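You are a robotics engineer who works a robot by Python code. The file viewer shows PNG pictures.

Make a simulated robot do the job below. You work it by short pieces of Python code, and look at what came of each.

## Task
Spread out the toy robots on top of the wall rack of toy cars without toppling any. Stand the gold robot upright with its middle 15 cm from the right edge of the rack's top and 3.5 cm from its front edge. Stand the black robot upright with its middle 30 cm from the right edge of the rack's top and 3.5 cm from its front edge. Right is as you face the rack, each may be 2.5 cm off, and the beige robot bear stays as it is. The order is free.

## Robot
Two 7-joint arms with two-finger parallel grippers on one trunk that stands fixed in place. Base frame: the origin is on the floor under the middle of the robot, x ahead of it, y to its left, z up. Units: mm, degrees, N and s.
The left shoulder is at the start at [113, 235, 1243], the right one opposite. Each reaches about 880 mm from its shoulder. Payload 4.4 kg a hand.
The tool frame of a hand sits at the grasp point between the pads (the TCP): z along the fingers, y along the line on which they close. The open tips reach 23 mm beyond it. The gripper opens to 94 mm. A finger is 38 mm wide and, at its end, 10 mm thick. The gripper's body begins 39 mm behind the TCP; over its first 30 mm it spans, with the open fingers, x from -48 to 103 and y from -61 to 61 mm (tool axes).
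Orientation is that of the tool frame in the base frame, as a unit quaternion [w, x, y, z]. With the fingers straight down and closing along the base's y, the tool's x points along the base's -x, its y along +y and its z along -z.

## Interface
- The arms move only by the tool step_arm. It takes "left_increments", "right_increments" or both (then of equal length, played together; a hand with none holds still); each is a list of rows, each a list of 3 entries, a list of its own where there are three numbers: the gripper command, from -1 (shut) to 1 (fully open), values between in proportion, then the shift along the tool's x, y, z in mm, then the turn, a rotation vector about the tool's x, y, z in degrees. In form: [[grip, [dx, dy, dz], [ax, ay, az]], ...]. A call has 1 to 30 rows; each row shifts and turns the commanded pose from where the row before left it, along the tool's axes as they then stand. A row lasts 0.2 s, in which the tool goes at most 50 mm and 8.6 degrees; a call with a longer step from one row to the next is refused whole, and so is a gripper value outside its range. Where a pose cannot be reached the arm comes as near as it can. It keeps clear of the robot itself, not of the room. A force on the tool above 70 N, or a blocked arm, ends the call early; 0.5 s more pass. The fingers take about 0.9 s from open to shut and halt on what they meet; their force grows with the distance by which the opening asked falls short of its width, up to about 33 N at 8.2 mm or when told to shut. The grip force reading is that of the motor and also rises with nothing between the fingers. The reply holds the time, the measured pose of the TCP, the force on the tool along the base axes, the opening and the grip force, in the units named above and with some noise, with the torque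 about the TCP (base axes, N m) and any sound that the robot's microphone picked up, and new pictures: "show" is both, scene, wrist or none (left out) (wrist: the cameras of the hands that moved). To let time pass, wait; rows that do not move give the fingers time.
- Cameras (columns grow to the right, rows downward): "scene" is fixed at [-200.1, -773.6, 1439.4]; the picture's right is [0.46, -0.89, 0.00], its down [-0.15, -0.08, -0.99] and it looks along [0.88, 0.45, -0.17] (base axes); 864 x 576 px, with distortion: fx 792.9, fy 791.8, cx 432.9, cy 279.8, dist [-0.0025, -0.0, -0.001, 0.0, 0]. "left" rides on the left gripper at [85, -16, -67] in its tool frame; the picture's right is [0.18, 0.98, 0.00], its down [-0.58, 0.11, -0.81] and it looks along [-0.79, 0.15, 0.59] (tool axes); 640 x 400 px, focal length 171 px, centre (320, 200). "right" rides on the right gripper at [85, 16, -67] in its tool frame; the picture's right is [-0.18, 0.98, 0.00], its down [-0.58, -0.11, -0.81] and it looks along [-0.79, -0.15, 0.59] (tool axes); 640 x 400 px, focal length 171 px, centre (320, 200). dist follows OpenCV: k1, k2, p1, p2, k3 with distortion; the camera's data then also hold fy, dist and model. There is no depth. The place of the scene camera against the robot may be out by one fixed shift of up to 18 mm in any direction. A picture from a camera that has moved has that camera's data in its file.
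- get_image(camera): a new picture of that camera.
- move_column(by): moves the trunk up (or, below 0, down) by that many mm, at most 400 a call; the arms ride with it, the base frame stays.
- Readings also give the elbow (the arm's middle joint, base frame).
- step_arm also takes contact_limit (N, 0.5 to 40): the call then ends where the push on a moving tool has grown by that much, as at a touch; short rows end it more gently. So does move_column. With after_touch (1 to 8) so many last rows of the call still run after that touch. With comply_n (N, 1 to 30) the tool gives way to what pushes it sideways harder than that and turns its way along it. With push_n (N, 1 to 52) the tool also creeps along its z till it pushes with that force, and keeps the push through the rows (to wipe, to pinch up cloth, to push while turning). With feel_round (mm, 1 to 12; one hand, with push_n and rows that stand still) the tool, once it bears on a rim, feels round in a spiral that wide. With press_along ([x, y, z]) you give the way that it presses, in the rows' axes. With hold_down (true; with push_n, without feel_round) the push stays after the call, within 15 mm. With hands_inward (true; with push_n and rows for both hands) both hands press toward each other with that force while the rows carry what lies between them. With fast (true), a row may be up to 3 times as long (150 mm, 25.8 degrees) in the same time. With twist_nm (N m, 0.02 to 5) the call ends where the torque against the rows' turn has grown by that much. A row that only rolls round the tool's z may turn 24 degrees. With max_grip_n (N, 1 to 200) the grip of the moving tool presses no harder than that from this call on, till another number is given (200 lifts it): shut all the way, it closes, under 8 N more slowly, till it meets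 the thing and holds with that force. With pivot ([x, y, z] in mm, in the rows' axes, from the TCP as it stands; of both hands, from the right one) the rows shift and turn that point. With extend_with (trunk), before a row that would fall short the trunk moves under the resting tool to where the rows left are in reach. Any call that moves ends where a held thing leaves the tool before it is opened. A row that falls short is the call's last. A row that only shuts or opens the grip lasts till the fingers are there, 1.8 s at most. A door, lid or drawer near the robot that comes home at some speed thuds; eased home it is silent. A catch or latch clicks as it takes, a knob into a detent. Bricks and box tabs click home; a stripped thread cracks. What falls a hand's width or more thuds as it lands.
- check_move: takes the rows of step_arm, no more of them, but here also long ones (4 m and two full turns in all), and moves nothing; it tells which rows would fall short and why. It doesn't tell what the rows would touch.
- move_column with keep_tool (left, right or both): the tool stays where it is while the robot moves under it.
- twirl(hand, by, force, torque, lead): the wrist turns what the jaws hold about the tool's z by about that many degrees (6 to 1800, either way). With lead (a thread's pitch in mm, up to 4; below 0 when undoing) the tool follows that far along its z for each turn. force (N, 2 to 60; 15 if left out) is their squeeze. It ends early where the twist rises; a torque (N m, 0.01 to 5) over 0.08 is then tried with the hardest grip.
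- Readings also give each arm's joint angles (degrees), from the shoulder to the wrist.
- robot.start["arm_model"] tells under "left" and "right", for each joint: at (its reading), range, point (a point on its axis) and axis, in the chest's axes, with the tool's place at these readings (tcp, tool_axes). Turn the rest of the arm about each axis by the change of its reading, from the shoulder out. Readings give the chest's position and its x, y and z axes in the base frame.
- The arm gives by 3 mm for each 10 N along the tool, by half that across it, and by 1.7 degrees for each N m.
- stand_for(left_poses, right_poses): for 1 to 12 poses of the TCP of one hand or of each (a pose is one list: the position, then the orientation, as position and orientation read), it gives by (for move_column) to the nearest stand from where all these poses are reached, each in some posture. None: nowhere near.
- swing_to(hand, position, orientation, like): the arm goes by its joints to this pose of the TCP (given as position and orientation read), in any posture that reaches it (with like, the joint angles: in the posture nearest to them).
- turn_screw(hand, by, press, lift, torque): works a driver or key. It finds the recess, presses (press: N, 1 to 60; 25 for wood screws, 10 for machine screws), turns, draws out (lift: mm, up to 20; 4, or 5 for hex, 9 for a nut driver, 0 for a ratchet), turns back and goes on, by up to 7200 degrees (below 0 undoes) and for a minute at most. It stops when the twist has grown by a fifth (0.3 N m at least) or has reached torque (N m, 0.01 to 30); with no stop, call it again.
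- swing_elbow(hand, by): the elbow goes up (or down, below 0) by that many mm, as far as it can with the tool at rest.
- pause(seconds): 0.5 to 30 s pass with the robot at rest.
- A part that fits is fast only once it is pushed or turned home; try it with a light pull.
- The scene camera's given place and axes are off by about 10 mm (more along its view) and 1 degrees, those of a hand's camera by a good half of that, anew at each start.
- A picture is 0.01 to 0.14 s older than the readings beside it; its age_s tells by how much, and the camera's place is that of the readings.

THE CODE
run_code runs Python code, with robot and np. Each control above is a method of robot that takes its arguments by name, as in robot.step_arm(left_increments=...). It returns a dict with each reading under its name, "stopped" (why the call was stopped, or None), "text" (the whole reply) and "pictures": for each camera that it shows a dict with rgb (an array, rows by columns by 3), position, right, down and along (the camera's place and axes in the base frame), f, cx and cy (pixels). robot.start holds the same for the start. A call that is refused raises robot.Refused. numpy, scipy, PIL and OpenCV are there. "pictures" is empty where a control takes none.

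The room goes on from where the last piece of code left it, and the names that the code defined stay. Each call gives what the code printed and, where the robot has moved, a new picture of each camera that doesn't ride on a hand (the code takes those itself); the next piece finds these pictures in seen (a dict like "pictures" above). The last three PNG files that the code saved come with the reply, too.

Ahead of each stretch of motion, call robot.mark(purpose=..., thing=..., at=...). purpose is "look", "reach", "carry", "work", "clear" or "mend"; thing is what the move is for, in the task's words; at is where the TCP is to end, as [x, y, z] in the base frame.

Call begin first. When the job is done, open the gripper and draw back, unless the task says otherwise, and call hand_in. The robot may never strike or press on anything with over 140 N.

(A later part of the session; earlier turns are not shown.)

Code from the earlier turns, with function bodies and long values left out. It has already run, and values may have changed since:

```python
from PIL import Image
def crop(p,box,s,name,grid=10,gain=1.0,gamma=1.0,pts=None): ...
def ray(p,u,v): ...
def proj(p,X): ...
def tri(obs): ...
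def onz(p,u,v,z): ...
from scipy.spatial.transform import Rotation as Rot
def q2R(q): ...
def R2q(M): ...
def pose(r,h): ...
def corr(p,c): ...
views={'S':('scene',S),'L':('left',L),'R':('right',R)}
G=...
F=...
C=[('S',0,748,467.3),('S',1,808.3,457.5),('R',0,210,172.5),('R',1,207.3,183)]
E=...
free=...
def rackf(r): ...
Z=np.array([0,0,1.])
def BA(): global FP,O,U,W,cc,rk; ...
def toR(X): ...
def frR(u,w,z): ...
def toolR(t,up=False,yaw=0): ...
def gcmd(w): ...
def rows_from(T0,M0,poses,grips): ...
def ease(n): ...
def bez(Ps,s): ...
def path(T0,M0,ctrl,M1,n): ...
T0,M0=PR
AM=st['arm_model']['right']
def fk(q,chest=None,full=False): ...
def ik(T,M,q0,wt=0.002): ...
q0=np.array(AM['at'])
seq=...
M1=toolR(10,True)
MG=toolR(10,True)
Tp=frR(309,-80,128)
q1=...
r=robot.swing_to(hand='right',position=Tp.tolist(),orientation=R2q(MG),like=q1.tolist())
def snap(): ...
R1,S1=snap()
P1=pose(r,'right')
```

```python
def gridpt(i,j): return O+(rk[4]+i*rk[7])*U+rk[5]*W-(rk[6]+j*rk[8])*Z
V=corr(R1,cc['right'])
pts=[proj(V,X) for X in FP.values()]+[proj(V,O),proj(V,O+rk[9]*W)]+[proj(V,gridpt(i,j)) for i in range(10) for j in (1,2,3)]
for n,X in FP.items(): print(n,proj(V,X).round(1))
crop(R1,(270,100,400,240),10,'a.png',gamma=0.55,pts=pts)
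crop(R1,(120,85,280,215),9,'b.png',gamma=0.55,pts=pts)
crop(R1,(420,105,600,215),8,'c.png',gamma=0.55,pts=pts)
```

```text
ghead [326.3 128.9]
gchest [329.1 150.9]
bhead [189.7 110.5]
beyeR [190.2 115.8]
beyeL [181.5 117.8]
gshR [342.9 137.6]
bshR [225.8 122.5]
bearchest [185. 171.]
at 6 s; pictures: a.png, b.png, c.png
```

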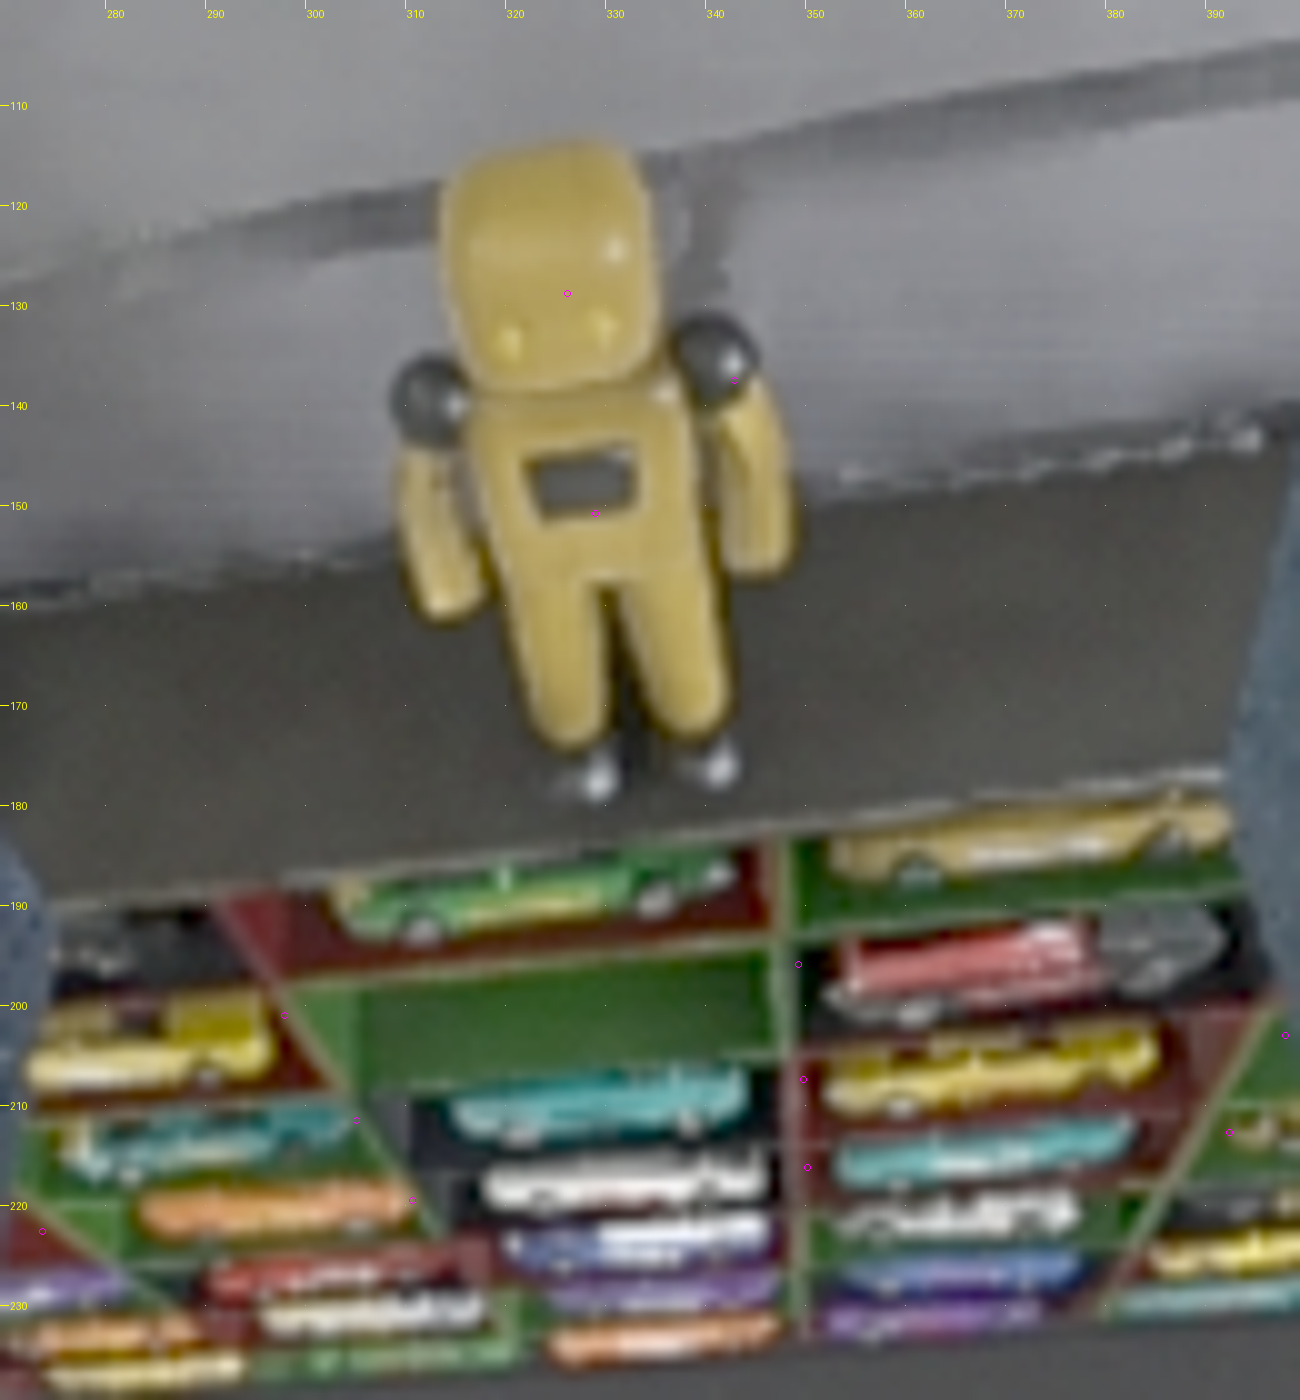

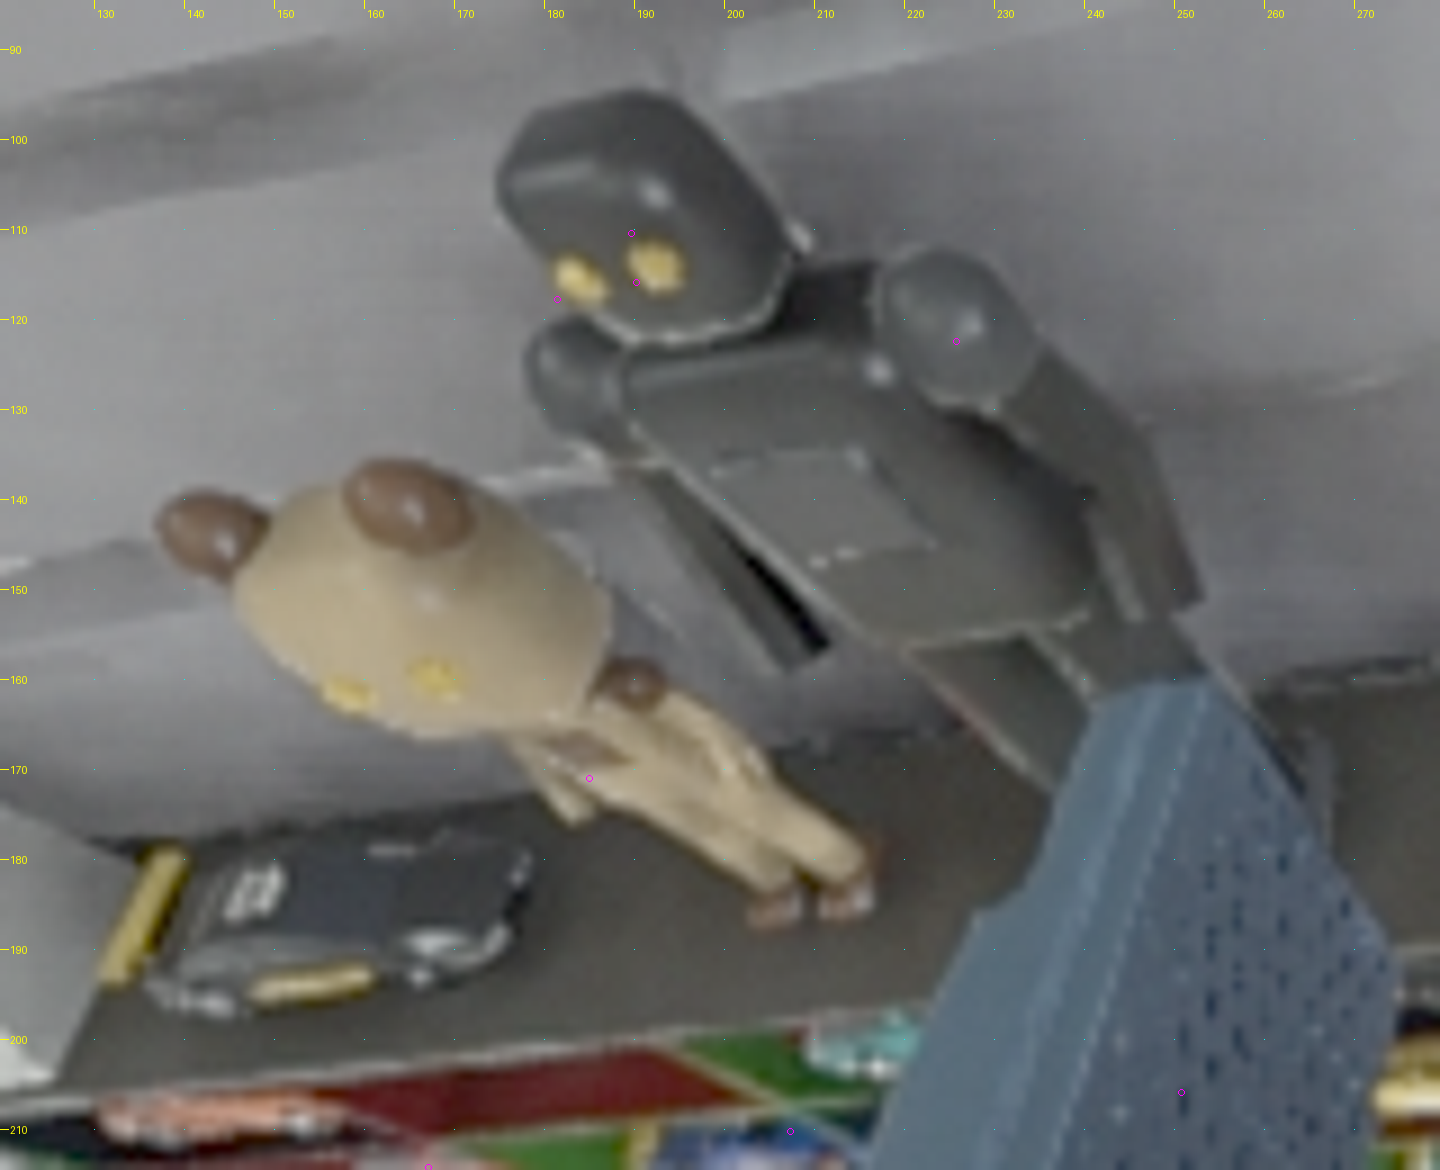

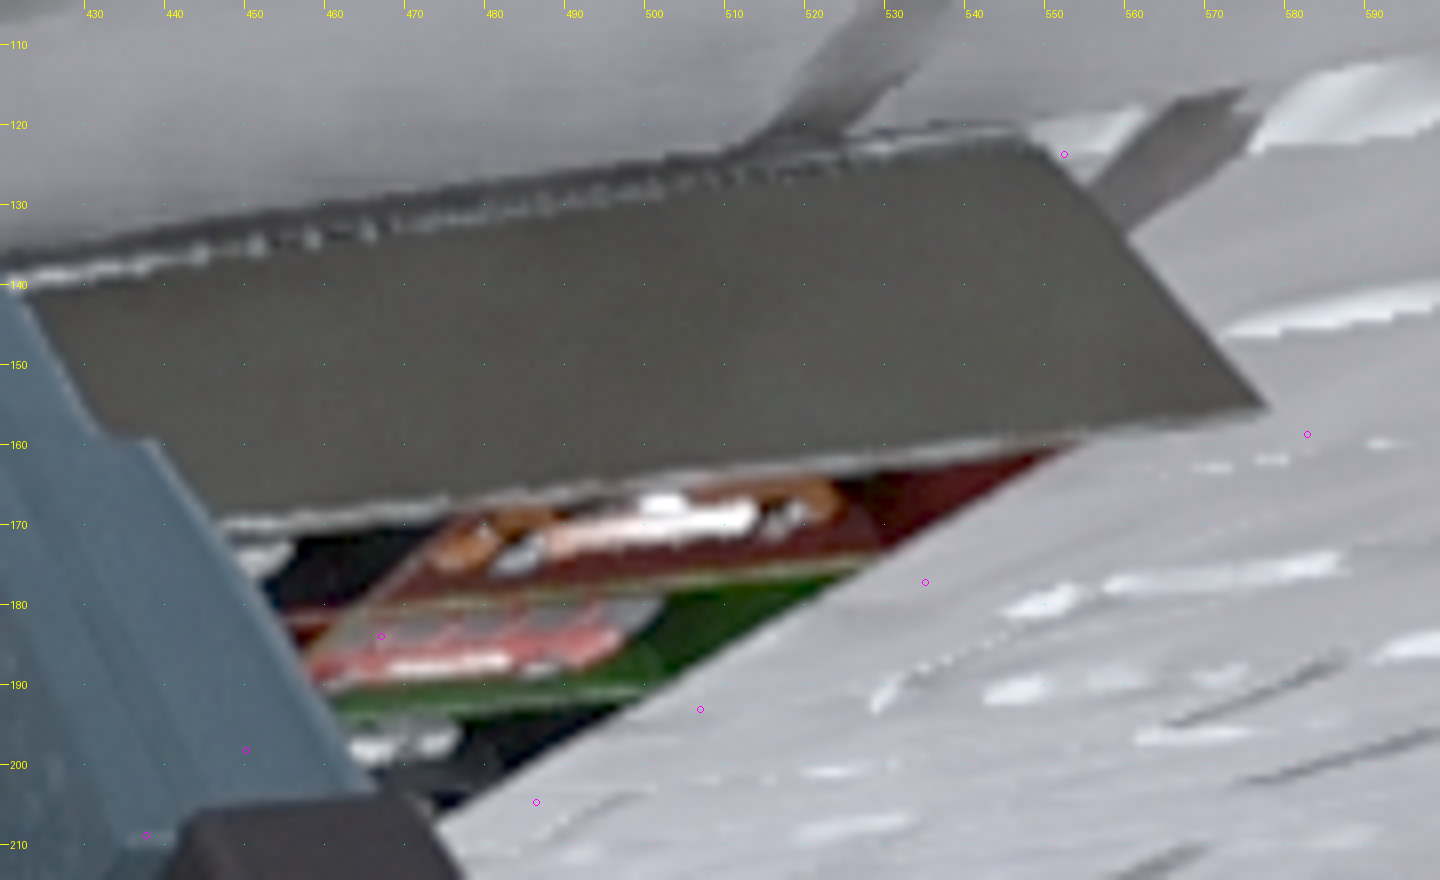

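```python
views['R1']=('right',R1)
G['R1']=[(3,1,347.4,193.4),(3,2,348,204.8),(3,3,348.5,213.8),(4,1,297.3,198.4),(4,2,304.3,208.8),(2,2,390.2,210.2),(2,3,385.4,218),(0,1,529.3,174),(0,2,502,190),(1,1,463.8,180.8),(6,1,208,207.3),(5,3,273,220)]
C+=[('R1',0,578,155.3),('R1',1,546.5,120.5)]
E+=[('R1',0,300,187.5),('R1',0,380,177.8),('R1',0,160,202),('R1',1,300,155),('R1',1,380,144.8),('R1',1,444,136),('R1',1,170,174.5)]
free['ghead'].append(('R1',324.6,126));free['gchest'].append(('R1',327.7,147.8));free['gshR'].append(('R1',341,135.2))
free['bhead'].append(('R1',191,108.3));free['beyeR'].append(('R1',192.2,114));free['beyeL'].append(('R1',183.8,115.5));free['bshR'].append(('R1',226,120.8));free['bearchest'].append(('R1',184.5,167.6))
free['gshL']=[('R1',312.8,139.6),('L',103,196.3)]
free['bshL']=[('R1',186,127.5),('L',162.5,233)]
free['bearhead']=[('R1',166.3,152),('S',519,266)]
BA()
```

```text
S grid rms 0.26 0.7
L grid rms 0.35 0.9
R grid rms 0.47 1.2
R1 grid rms 2.95 9.8
C S [-0.6  0. ]
C S [0.4 0.4]
C R [-0.4  0.6]
C R [-0.2  0.8]
C R1 [-1.2  0.4]
C R1 [0.8 0.6]
E L 0 1.8
E L 1 -1.5
{'scene': array([-6.25, 10.27, -7.97, -0.7 ,  0.21, -0.02]), 'left': array([-6.39, -3.53,  3.4 ,  0.22,  0.12,  0.24]), 'right': array([-4.76, -1.91, -0.02, -0.93,  0.29, -0.11])}
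rack [ 459.  -725.6 1156.4   45.     2.5    9.8    2.    96.9   55.3   63.2   18.1   22.5] [1.  1.4 1.1 0.1 0.7 0.8 0.6 0.3 0.3 0.9 0.4 0.7]
ghead [ 694.1 -517.6 1249.2] uwz [313.3  19.   92.8] [1.4 1.  1.2]
gchest [ 688.7 -511.5 1223.2] uwz [313.8  10.9  66.9] [1.4 1.  1.2]
bhead [ 797.8 -430.7 1288.9] uwz [448.1  30.7 132.5] [2.4 0.9 1.1]
beyeR [ 786.5 -427.  1289.4] uwz [442.7  20.1 133.1] [2.3 0.9 1.1]
beyeL [ 792.9 -420.  1289.7] uwz [452.2  19.8 133.3] [2.4 0.9 1.1]
gshR [ 681.9 -529.7 1232.7] uwz [296.1  18.9  76.3] [1.3 1.1 1.2]
bshR [ 777.1 -448.4 1269.9] uwz [420.9  28.7 113.6] [2.2 1.  1.2]
bearchest [ 853.5 -366.1 1210. ] uwz [533.2  24.4  53.6] [3.8 1.2 2. ]
gshL [ 707.2 -506.1 1231.3] uwz [330.7  20.1  75. ] [2.8 2.5 3.1]
bshL [ 812.  -412.4 1270.7] uwz [471.1  27.8 114.4] [3.4 1.1 1.7]
bearhead [ 860.5 -368.9 1238.3] uwz [536.1  31.4  81.9] [4.5 1.3 2. ]
at 6 s; pictures: none, as the robot has not moved
```

```python
G['R1']=G['R1'][:-1]
import io,contextlib
with contextlib.redirect_stdout(io.StringIO()) as f: BA()
print(f.getvalue())
def brief(r):
    print('stopped',r['stopped'],'t',r['t'],'uwz',toR(r['right_position']),'F',r['right_contact_force'],'Tq',r['right_ft_torque'],'w',r['right_grip_width'],'gf',r['right_finger_force'],'q',r['right_joint angles'],'elbow',r['right_elbow'])
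    print('rot err',np.degrees(Rot.from_matrix(MG.T@q2R(r['right_orientation'])).as_rotvec()).round(2),[l for l in r['text'].split('\n') if not l.startswith(('left','right','chest','trunk','t:'))])
MG=toolR(10,True)
HOFF=np.array([-10.5,0,9.])
Tg=FP['ghead']-MG@HOFF;print(toR(Tg))
T,M=P1
ps=path(T,M,[Tg-45*W+3*Z,Tg],MG,9)
gr=[gcmd(w) for w in np.linspace(88,54,6)]+[gcmd(54)]*3
rows=rows_from(T,M,ps,gr)
print(robot.check_move(right_increments=rows)['text'])
robot.mark(purpose='reach',thing='gold robot',at=Tg.round(1).tolist())
r=robot.step_arm(right_increments=rows);brief(r)
R2,S2=snap();P2=pose(r,'right')
V=corr(R2,cc['right'])
def padpts(V,Pz,w):
    T,M=Pz;return [proj(V,T+M@[sx*18,sy*w/2,22.5]) for sx in(-1,1) for sy in (-1,1)]
pts=[proj(V,X) for X in FP.values()]+padpts(V,P2,r['right_grip_width'])
crop(R2,(240,120,420,260),8,'a.png',gamma=0.6,pts=pts)
crop(R2,(0,0,640,400),2,'b.png',grid=50,gamma=0.7,pts=pts)
```

```text
S grid rms 0.26 0.7
L grid rms 0.35 0.9
R grid rms 0.47 1.2
R1 grid rms 3.08 9.8
C S [-0.6  0. ]
C S [0.4 0.4]
C R [-0.4  0.6]
C R [-0.2  0.8]
C R1 [-1.2  0.3]
C R1 [0.8 0.5]
E L 0 1.8
E L 1 -1.5
{'scene': array([-6.22, 10.2 , -8.05, -0.7 ,  0.21, -0.01]), 'left': array([-6.39, -3.49,  3.38,  0.22,  0.12,  0.25]), 'right': array([-4.74, -1.86, -0.02, -0.92,  0.29, -0.1 ])}
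rack [ 459.  -725.6 1156.3   45.     2.5    9.7    1.9   96.9   55.3   63.2   18.    22.5] [1.  1.4 1.1 0.1 0.7 0.8 0.6 0.3 0.3 0.9 0.4 0.7]
ghead [ 694.1 -517.6 1249.1] uwz [313.3  19.   92.8] [1.4 1.  1.2]
gchest [ 688.7 -511.6 1223.2] uwz [313.8  10.9  66.9] [1.4 1.  1.2]
bhead [ 797.8 -430.7 1288.9] uwz [448.1  30.8 132.5] [2.4 0.9 1.1]
beyeR [ 786.5 -427.  1289.4] uwz [442.7  20.2 133.1] [2.3 0.9 1.1]
beyeL [ 793.  -420.  1289.6] uwz [452.2  19.8 133.3] [2.4 0.9 1.1]
gshR [ 681.9 -529.7 1232.6] uwz [296.1  19.   76.3] [1.3 1.1 1.2]
bshR [ 777.1 -448.4 1269.9] uwz [421.   28.7 113.6] [2.2 1.  1.2]
bearchest [ 853.6 -366.  1209.9] uwz [533.3  24.5  53.6] [3.9 1.2 2. ]
gshL [ 707.2 -506.1 1231.3] uwz [330.7  20.1  75. ] [2.8 2.5 3.1]
bshL [ 812.  -412.3 1270.7] uwz [471.1  27.8 114.4] [3.4 1.1 1.7]
bearhead [ 860.7 -368.9 1238.2] uwz [536.3  31.5  81.9] [4.5 1.3 2. ]

[313.3  12.  104.7]
every row is in reach
stopped None t 8.5 uwz [313.1  12.8 106.2] F [0.3, -0.7, -0.7] Tq [0.0, 0.0, 0.01] w 53.8 gf 0.2 q [80.4, 88.3, -65.5, 104.2, 19.9, -80.2, -90.1] elbow [272.9, -573.6, 1291.7]
rot err [-0.2   0.2   0.35] []
at 9 s; pictures: scene, a.png, b.png
```

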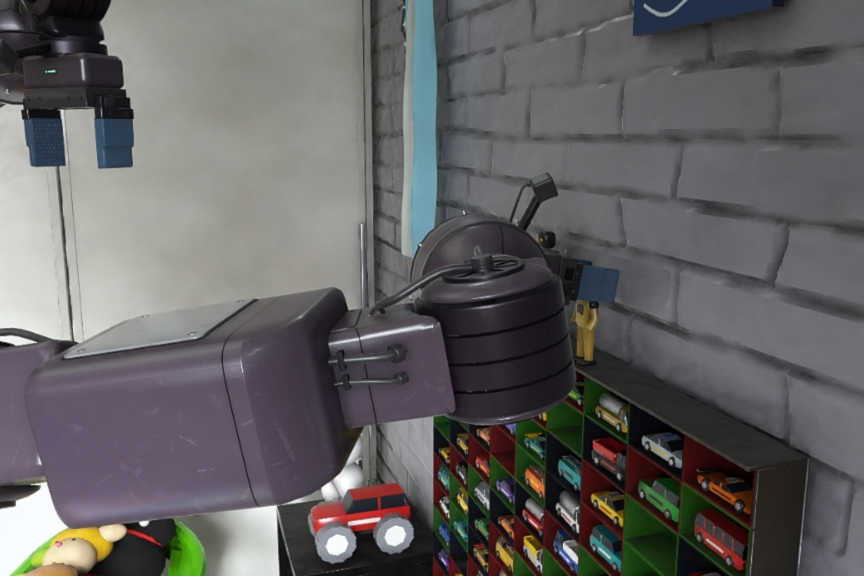

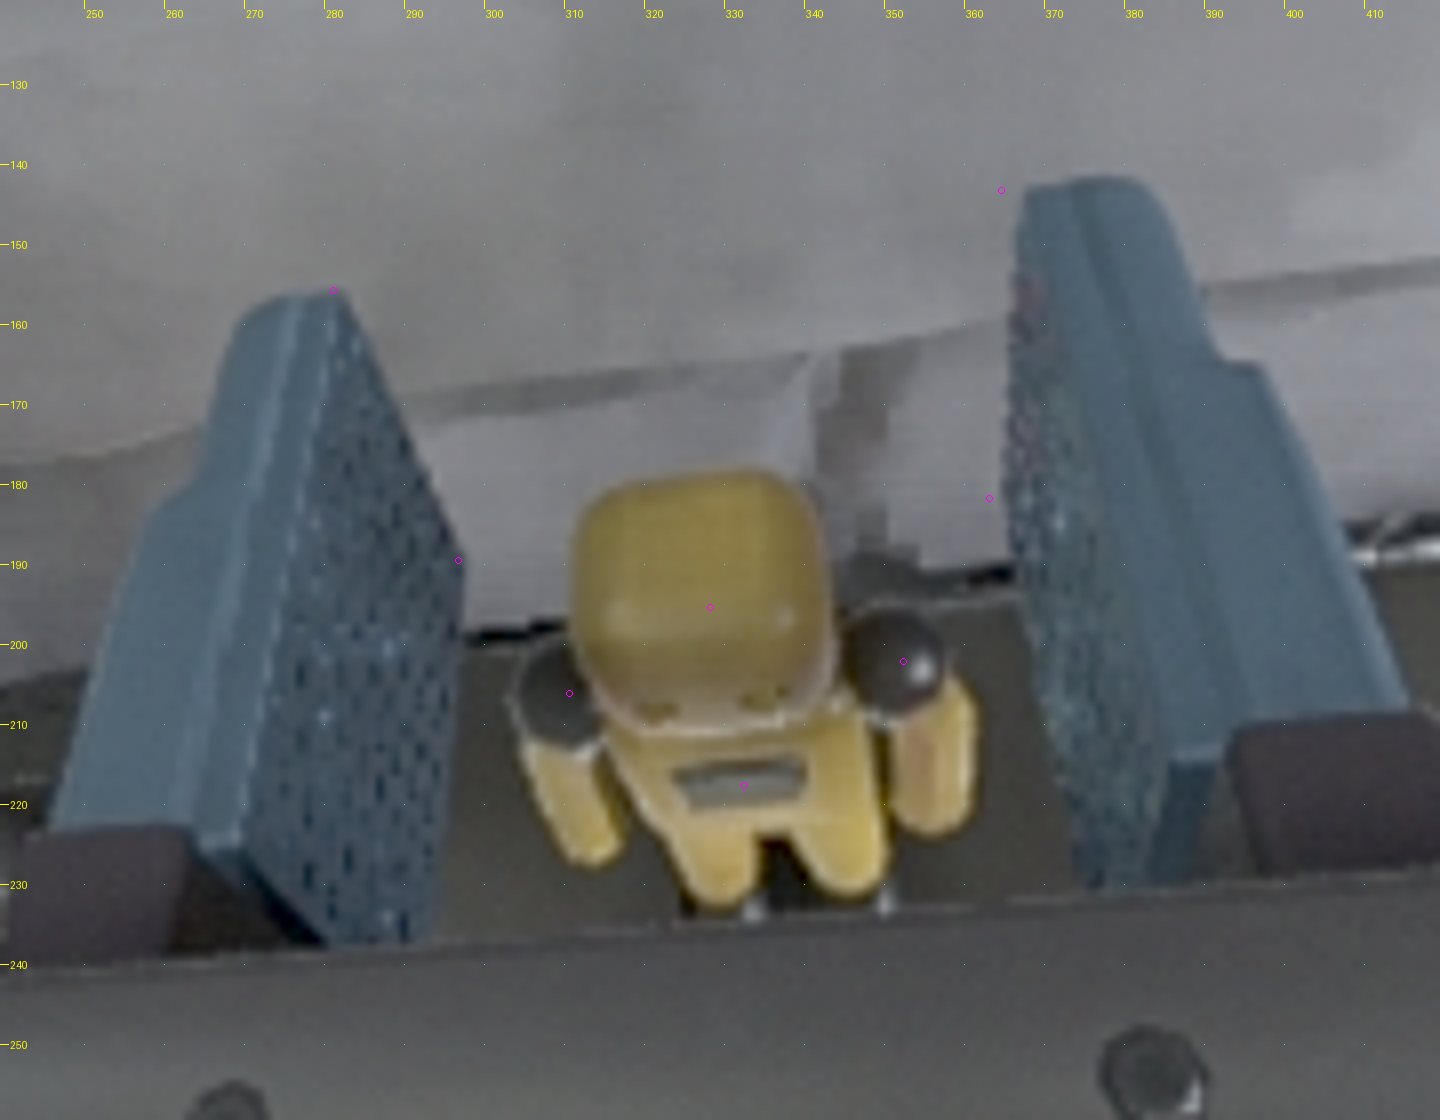

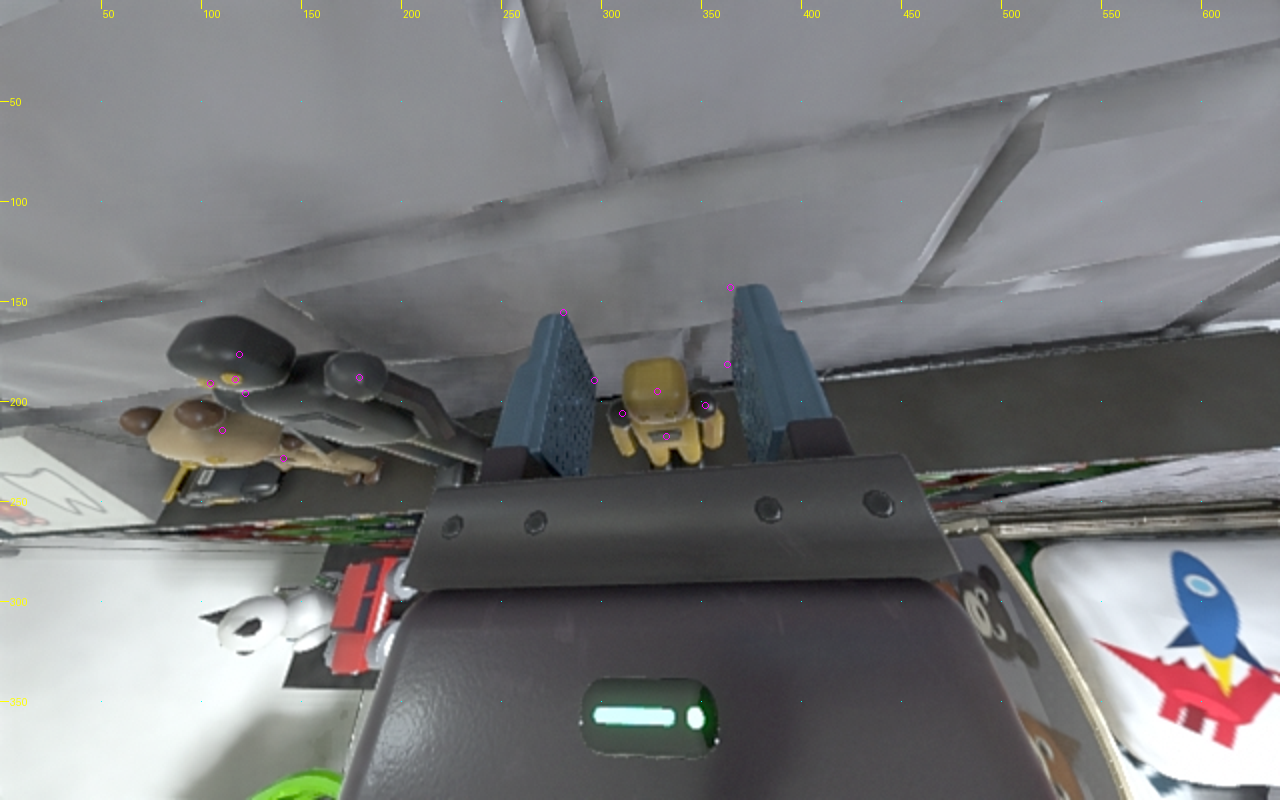

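```python
V=corr(R1,cc['right'])
for g in G['R1']: print(g,(proj(V,gridpt(*g[:2]))-g[2:]).round(1))
VS=corr(S2,cc['scene']);T,M=P2
pts=[proj(VS,T+M@[sx*18,y,z]) for sx in(-1,1) for y in (27,36) for z in (22.5,)]+[proj(VS,FP['ghead']),proj(VS,FP['gshR'])]
print(np.round(pts,1))
crop(S2,(545,245,645,375),10,'a.png',gamma=0.7,pts=pts)
crop(R2,(60,145,230,250),9,'b.png',gamma=0.55,pts=[proj(corr(R2,cc['right']),X) for X in FP.values()])
```

```text
(3, 1, 347.4, 193.4) [ 0.  -0.3]
(3, 2, 348, 204.8) [0.2 0.1]
(3, 3, 348.5, 213.8) [0.3 0.1]
(4, 1, 297.3, 198.4) [-0.3 -0. ]
(4, 2, 304.3, 208.8) [-0.   0.2]
(2, 2, 390.2, 210.2) [ 5.4 -9.8]
(2, 3, 385.4, 218) [ 4.9 -7.7]
(0, 1, 529.3, 174) [0.  0.2]
(0, 2, 502, 190) [0.5 0.4]
(1, 1, 463.8, 180.8) [-0.9  0.3]
(6, 1, 208, 207.3) [-0.1  0.3]
[[607.8 298.1]
 [611.8 299.6]
 [613.9 267.7]
 [617.9 269. ]
 [586.8 287.4]
 [593.4 303.9]]
at 9 s; pictures: a.png, b.png
```

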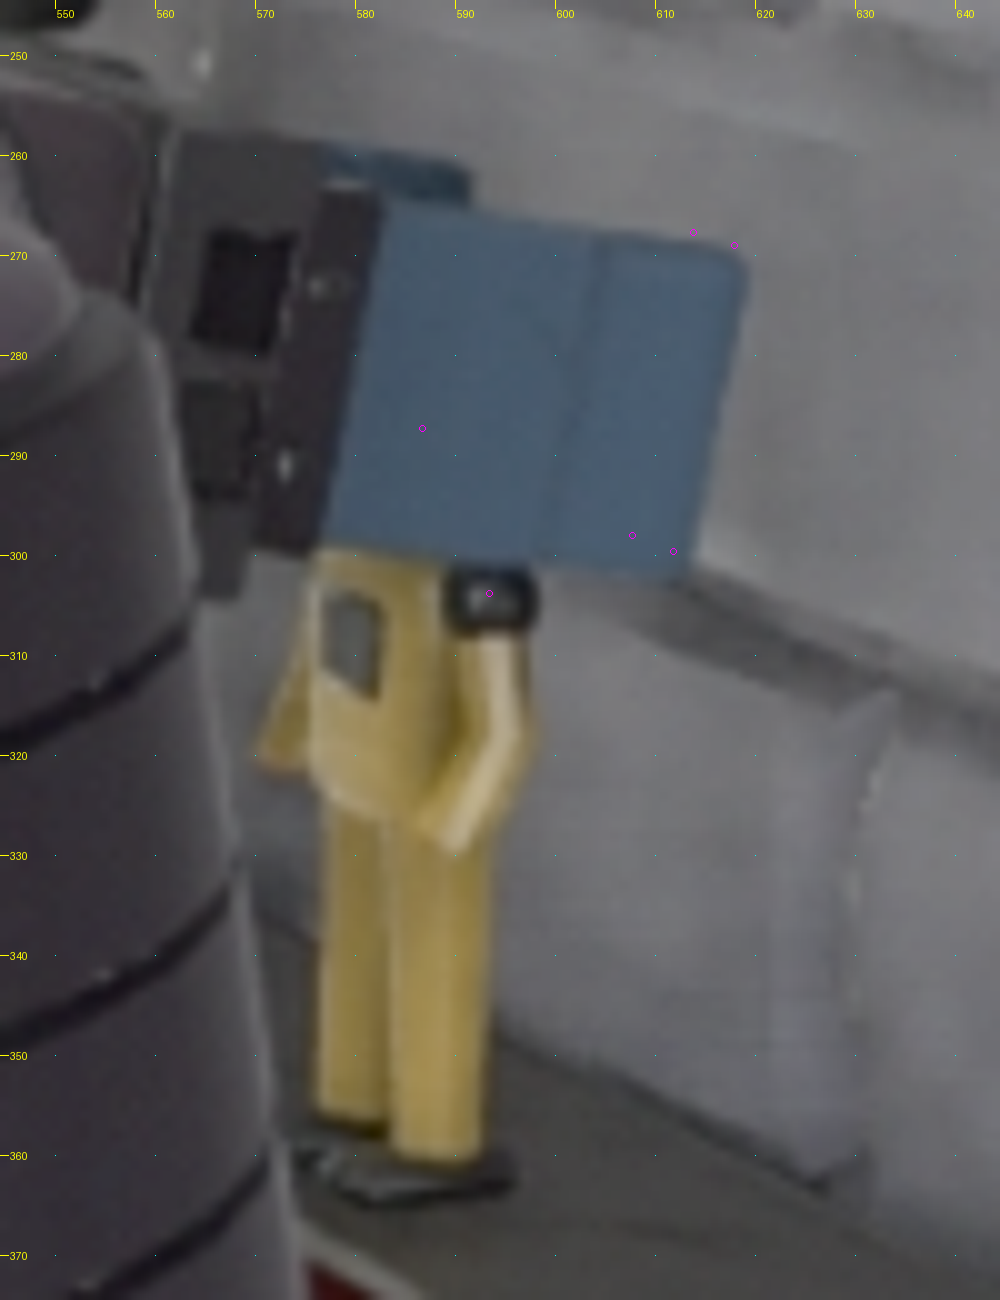

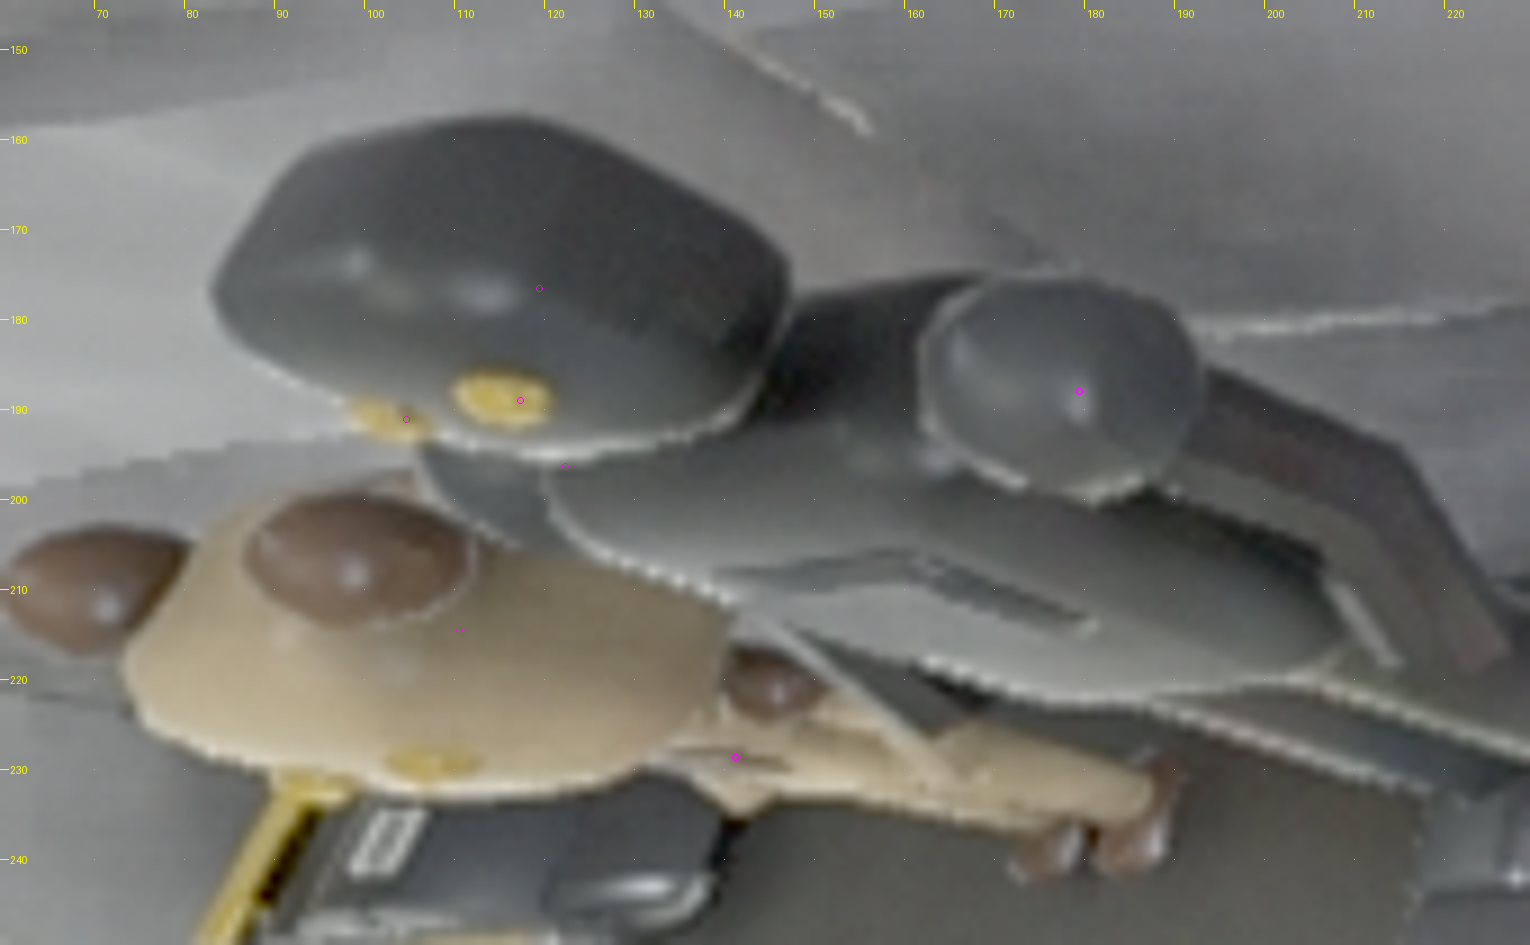

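```python
G['R1'][5]=(2,3,390.2,210.2);G['R1'][6]=(2,4,385.4,218)
views['R2']=('right',R2)
F+=[('R2',P2,1,-27,282.3,155.6),('R2',P2,-1,-27,297.4,188.7),('R2',P2,1,27,367.3,142.8),('R2',P2,-1,27,364.8,181.5),('S',P2,1,36,619.5,269.5),('S',P2,-1,36,613.5,302),('S',P2,1,-27,591.7,261.3)]
free['ghead'].append(('R2',327.5,194.5));free['gchest'].append(('R2',332.3,217.6));free['gshR'].append(('R2',351.4,202));free['gshL'].append(('R2',309.7,206.3))
free['beyeR'].append(('R2',115.5,188.7));free['beyeL'].append(('R2',102.8,191));free['bshR'].append(('R2',177.7,187.5));free['bhead'].append(('R2',116.5,176.4))
BA()
T,M=P2
for n in ['ghead','gchest','gshR','gshL']: print(n,(M.T@(FP[n]-T)).round(1))
```

```text
S grid rms 0.27 0.7
L grid rms 0.34 0.9
R grid rms 0.47 1.1
R1 grid rms 0.32 0.8
F R2 1 27 [-1.6  0.1]
F S -1 36 [-1.  -1.5]
C S [-0.6  0. ]
C S [0.4 0.5]
C R [-0.3  0.6]
C R [-0.1  0.8]
C R1 [-0.9  0.3]
C R1 [0.9 0.5]
E L 0 1.7
E L 1 -1.6
{'scene': array([-5.06, 10.04, -7.05, -0.68,  0.1 , -0.11]), 'left': array([-6.36, -3.45,  3.52,  0.26,  0.12,  0.15]), 'right': array([-5.32, -1.49, -0.23, -0.9 ,  0.34, -0.22])}
rack [ 459.3 -725.1 1157.4   45.1    2.5    9.9    2.    96.7   55.2   63.1   18.    22.5] [0.9 1.2 0.9 0.1 0.7 0.7 0.6 0.2 0.2 0.9 0.3 0.7]
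ghead [ 694.6 -517.  1249.8] uwz [313.5  19.7  92.4] [1.  0.8 1. ]
gchest [ 688.6 -510.8 1224. ] uwz [313.7  11.1  66.6] [0.9 0.8 1. ]
bhead [ 797.  -429.5 1290. ] uwz [447.7  30.5 132.5] [1.8 0.8 0.9]
beyeR [ 786.  -426.1 1290.2] uwz [442.4  20.3 132.8] [1.6 0.8 0.9]
beyeL [ 792.3 -419.1 1290.4] uwz [451.8  19.8 133. ] [1.7 0.8 0.8]
gshR [ 682.3 -528.8 1233.4] uwz [296.4  19.3  76. ] [0.9 0.8 1. ]
bshR [ 776.9 -447.5 1270.8] uwz [420.8  28.9 113.4] [1.6 0.7 1. ]
bearchest [ 851.3 -365.7 1211.1] uwz [531.3  23.9  53.7] [3.5 1.2 1.8]
gshL [ 707.  -504.8 1232.4] uwz [330.9  20.   75. ] [1.3 1.  1.8]
bshL [ 811.2 -411.5 1271. ] uwz [470.5  27.9 113.6] [3.3 1.  1.6]
bearhead [ 858.  -368.6 1239.4] uwz [534.   30.7  82. ] [4.  1.3 1.8]
ghead [-11.5  -1.    8.2]
gchest [-38.4  -1.    4.1]
gshR [-27.6  16.1  10.7]
gshL [-28.7 -18.3  11.3]
at 9 s; pictures: none, as the robot has not moved
```

```python
robot.mark(purpose='reach',thing='gold robot',at=(T+M@[-.6,-1.3,0]).round(1).tolist())
r=robot.step_arm(right_increments=[[gcmd(36),[-.6,-1.3,0],[0,0,0]],[-1,[0,0,0],[0,0,0]],[-1,[0,0,0],[0,0,0]],[-1,[0,0,0],[0,0,0]]],max_grip_n=13);brief(r)
R3,S3=snap();P3=pose(r,'right')
V=corr(R3,cc['right'])
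crop(R3,(240,120,420,260),7,'a.png',gamma=0.6,pts=[proj(V,X) for X in FP.values()])
crop(S3,(545,245,645,375),8,'b.png',gamma=0.7,pts=[proj(corr(S3,cc['scene']),X) for X in FP.values()])
```

```text
stopped None t 11.0 uwz [313.6  13.  104.1] F [0.7, -0.1, -0.2] Tq [-0.03, 0.01, 0.03] w 22.4 gf 12.1 q [80.5, 88.1, -65.5, 104.0, 19.9, -80.3, -90.2] elbow [274.7, -574.4, 1292.5]
rot err [-0.21  0.05  0.29] []
at 11 s; pictures: scene, a.png, b.png
```

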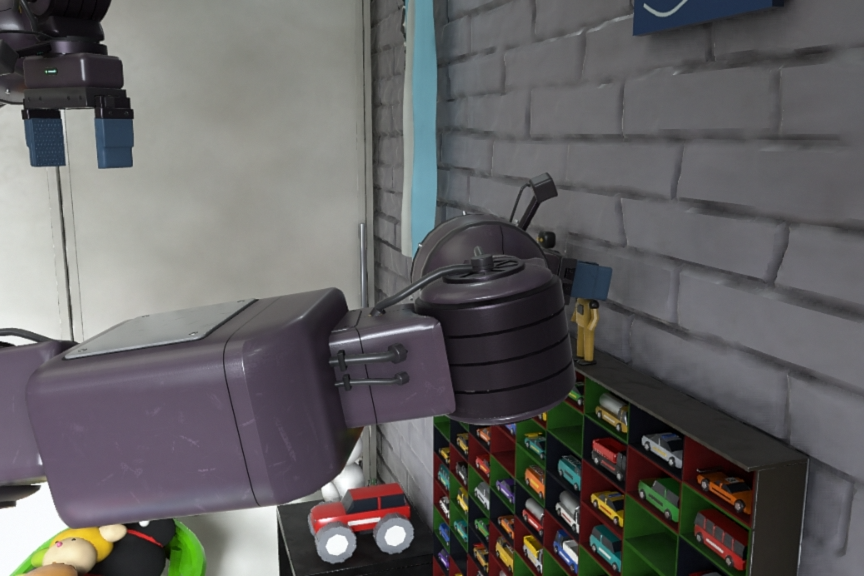

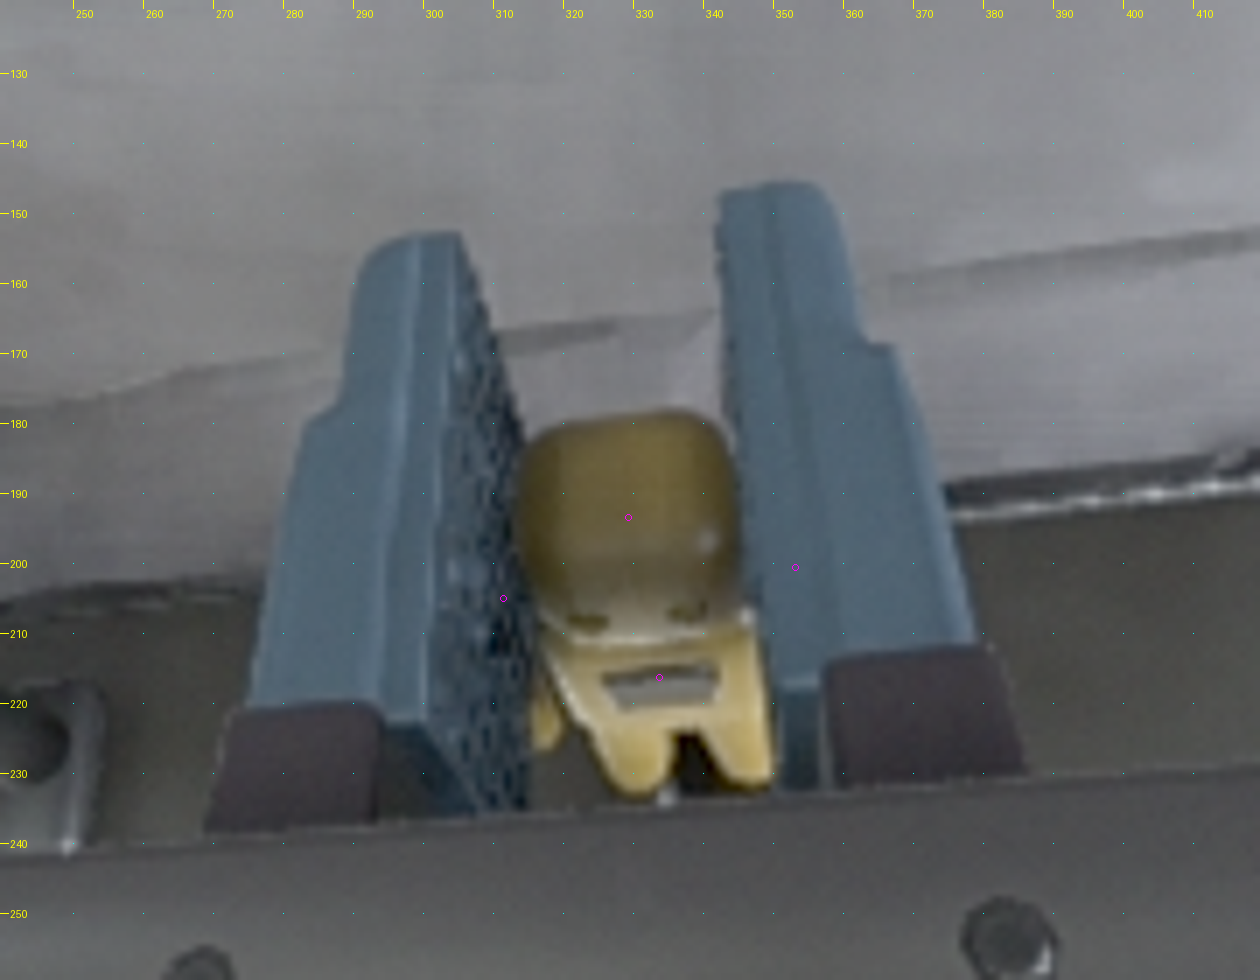

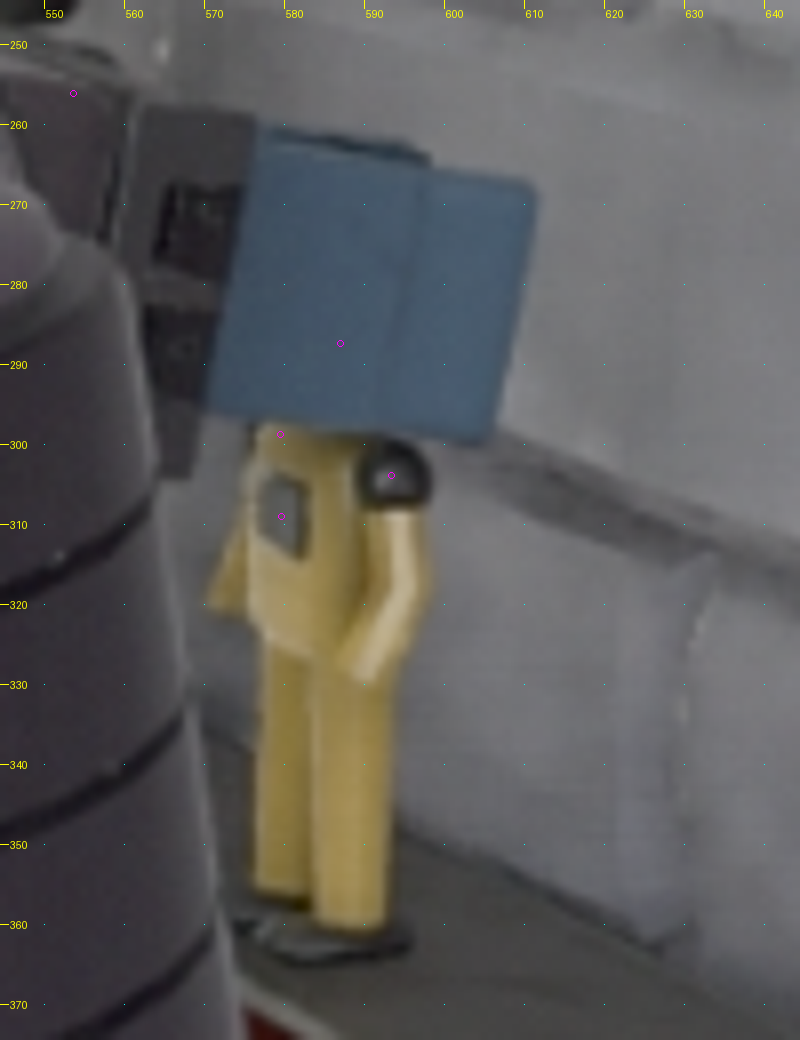

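```python
T,M=P3
Tgrasp=T.copy()
D=(150-313.6)*U+(34.5-19.2)*W
Te=T+D+6*Z
ps=path(T,M,[T+32*Z,T+D/2+25*Z,T+D+32*Z,Te],M,15)
rows=rows_from(T,M,ps,[-1]*len(ps))
print(robot.check_move(right_increments=rows)['text'])
robot.mark(purpose='carry',thing='gold robot',at=(T+D).round(1).tolist())
r=robot.step_arm(right_increments=rows);brief(r)
R4,S4=snap();P4=pose(r,'right')
d=P4[0]-P3[0]
gp=[FP[n]+d for n in ['ghead','gchest','gshR','gshL']]+[frR(150,35,0),frR(313.6,19.2,0)+d]
crop(R4,(240,120,560,280),4,'a.png',grid=20,gamma=0.6,pts=[proj(corr(R4,cc['right']),X) for X in gp+[O,O+rk[9]*W]])
crop(S4,(620,275,730,425),8,'b.png',gamma=0.7,pts=[proj(corr(S4,cc['scene']),X) for X in gp])
```

```text
every row is in reach
stopped None t 14.2 uwz [149.3  26.5 111.1] F [0.4, -0.1, 0.3] Tq [0.03, -0.01, -0.01] w 22.4 gf 12.9 q [71.5, 111.8, -66.6, 110.4, 23.2, -61.2, -84.4] elbow [135.5, -592.0, 1341.7]
rot err [-0.17  0.13  0.31] []
at 14 s; pictures: scene, a.png, b.png
```

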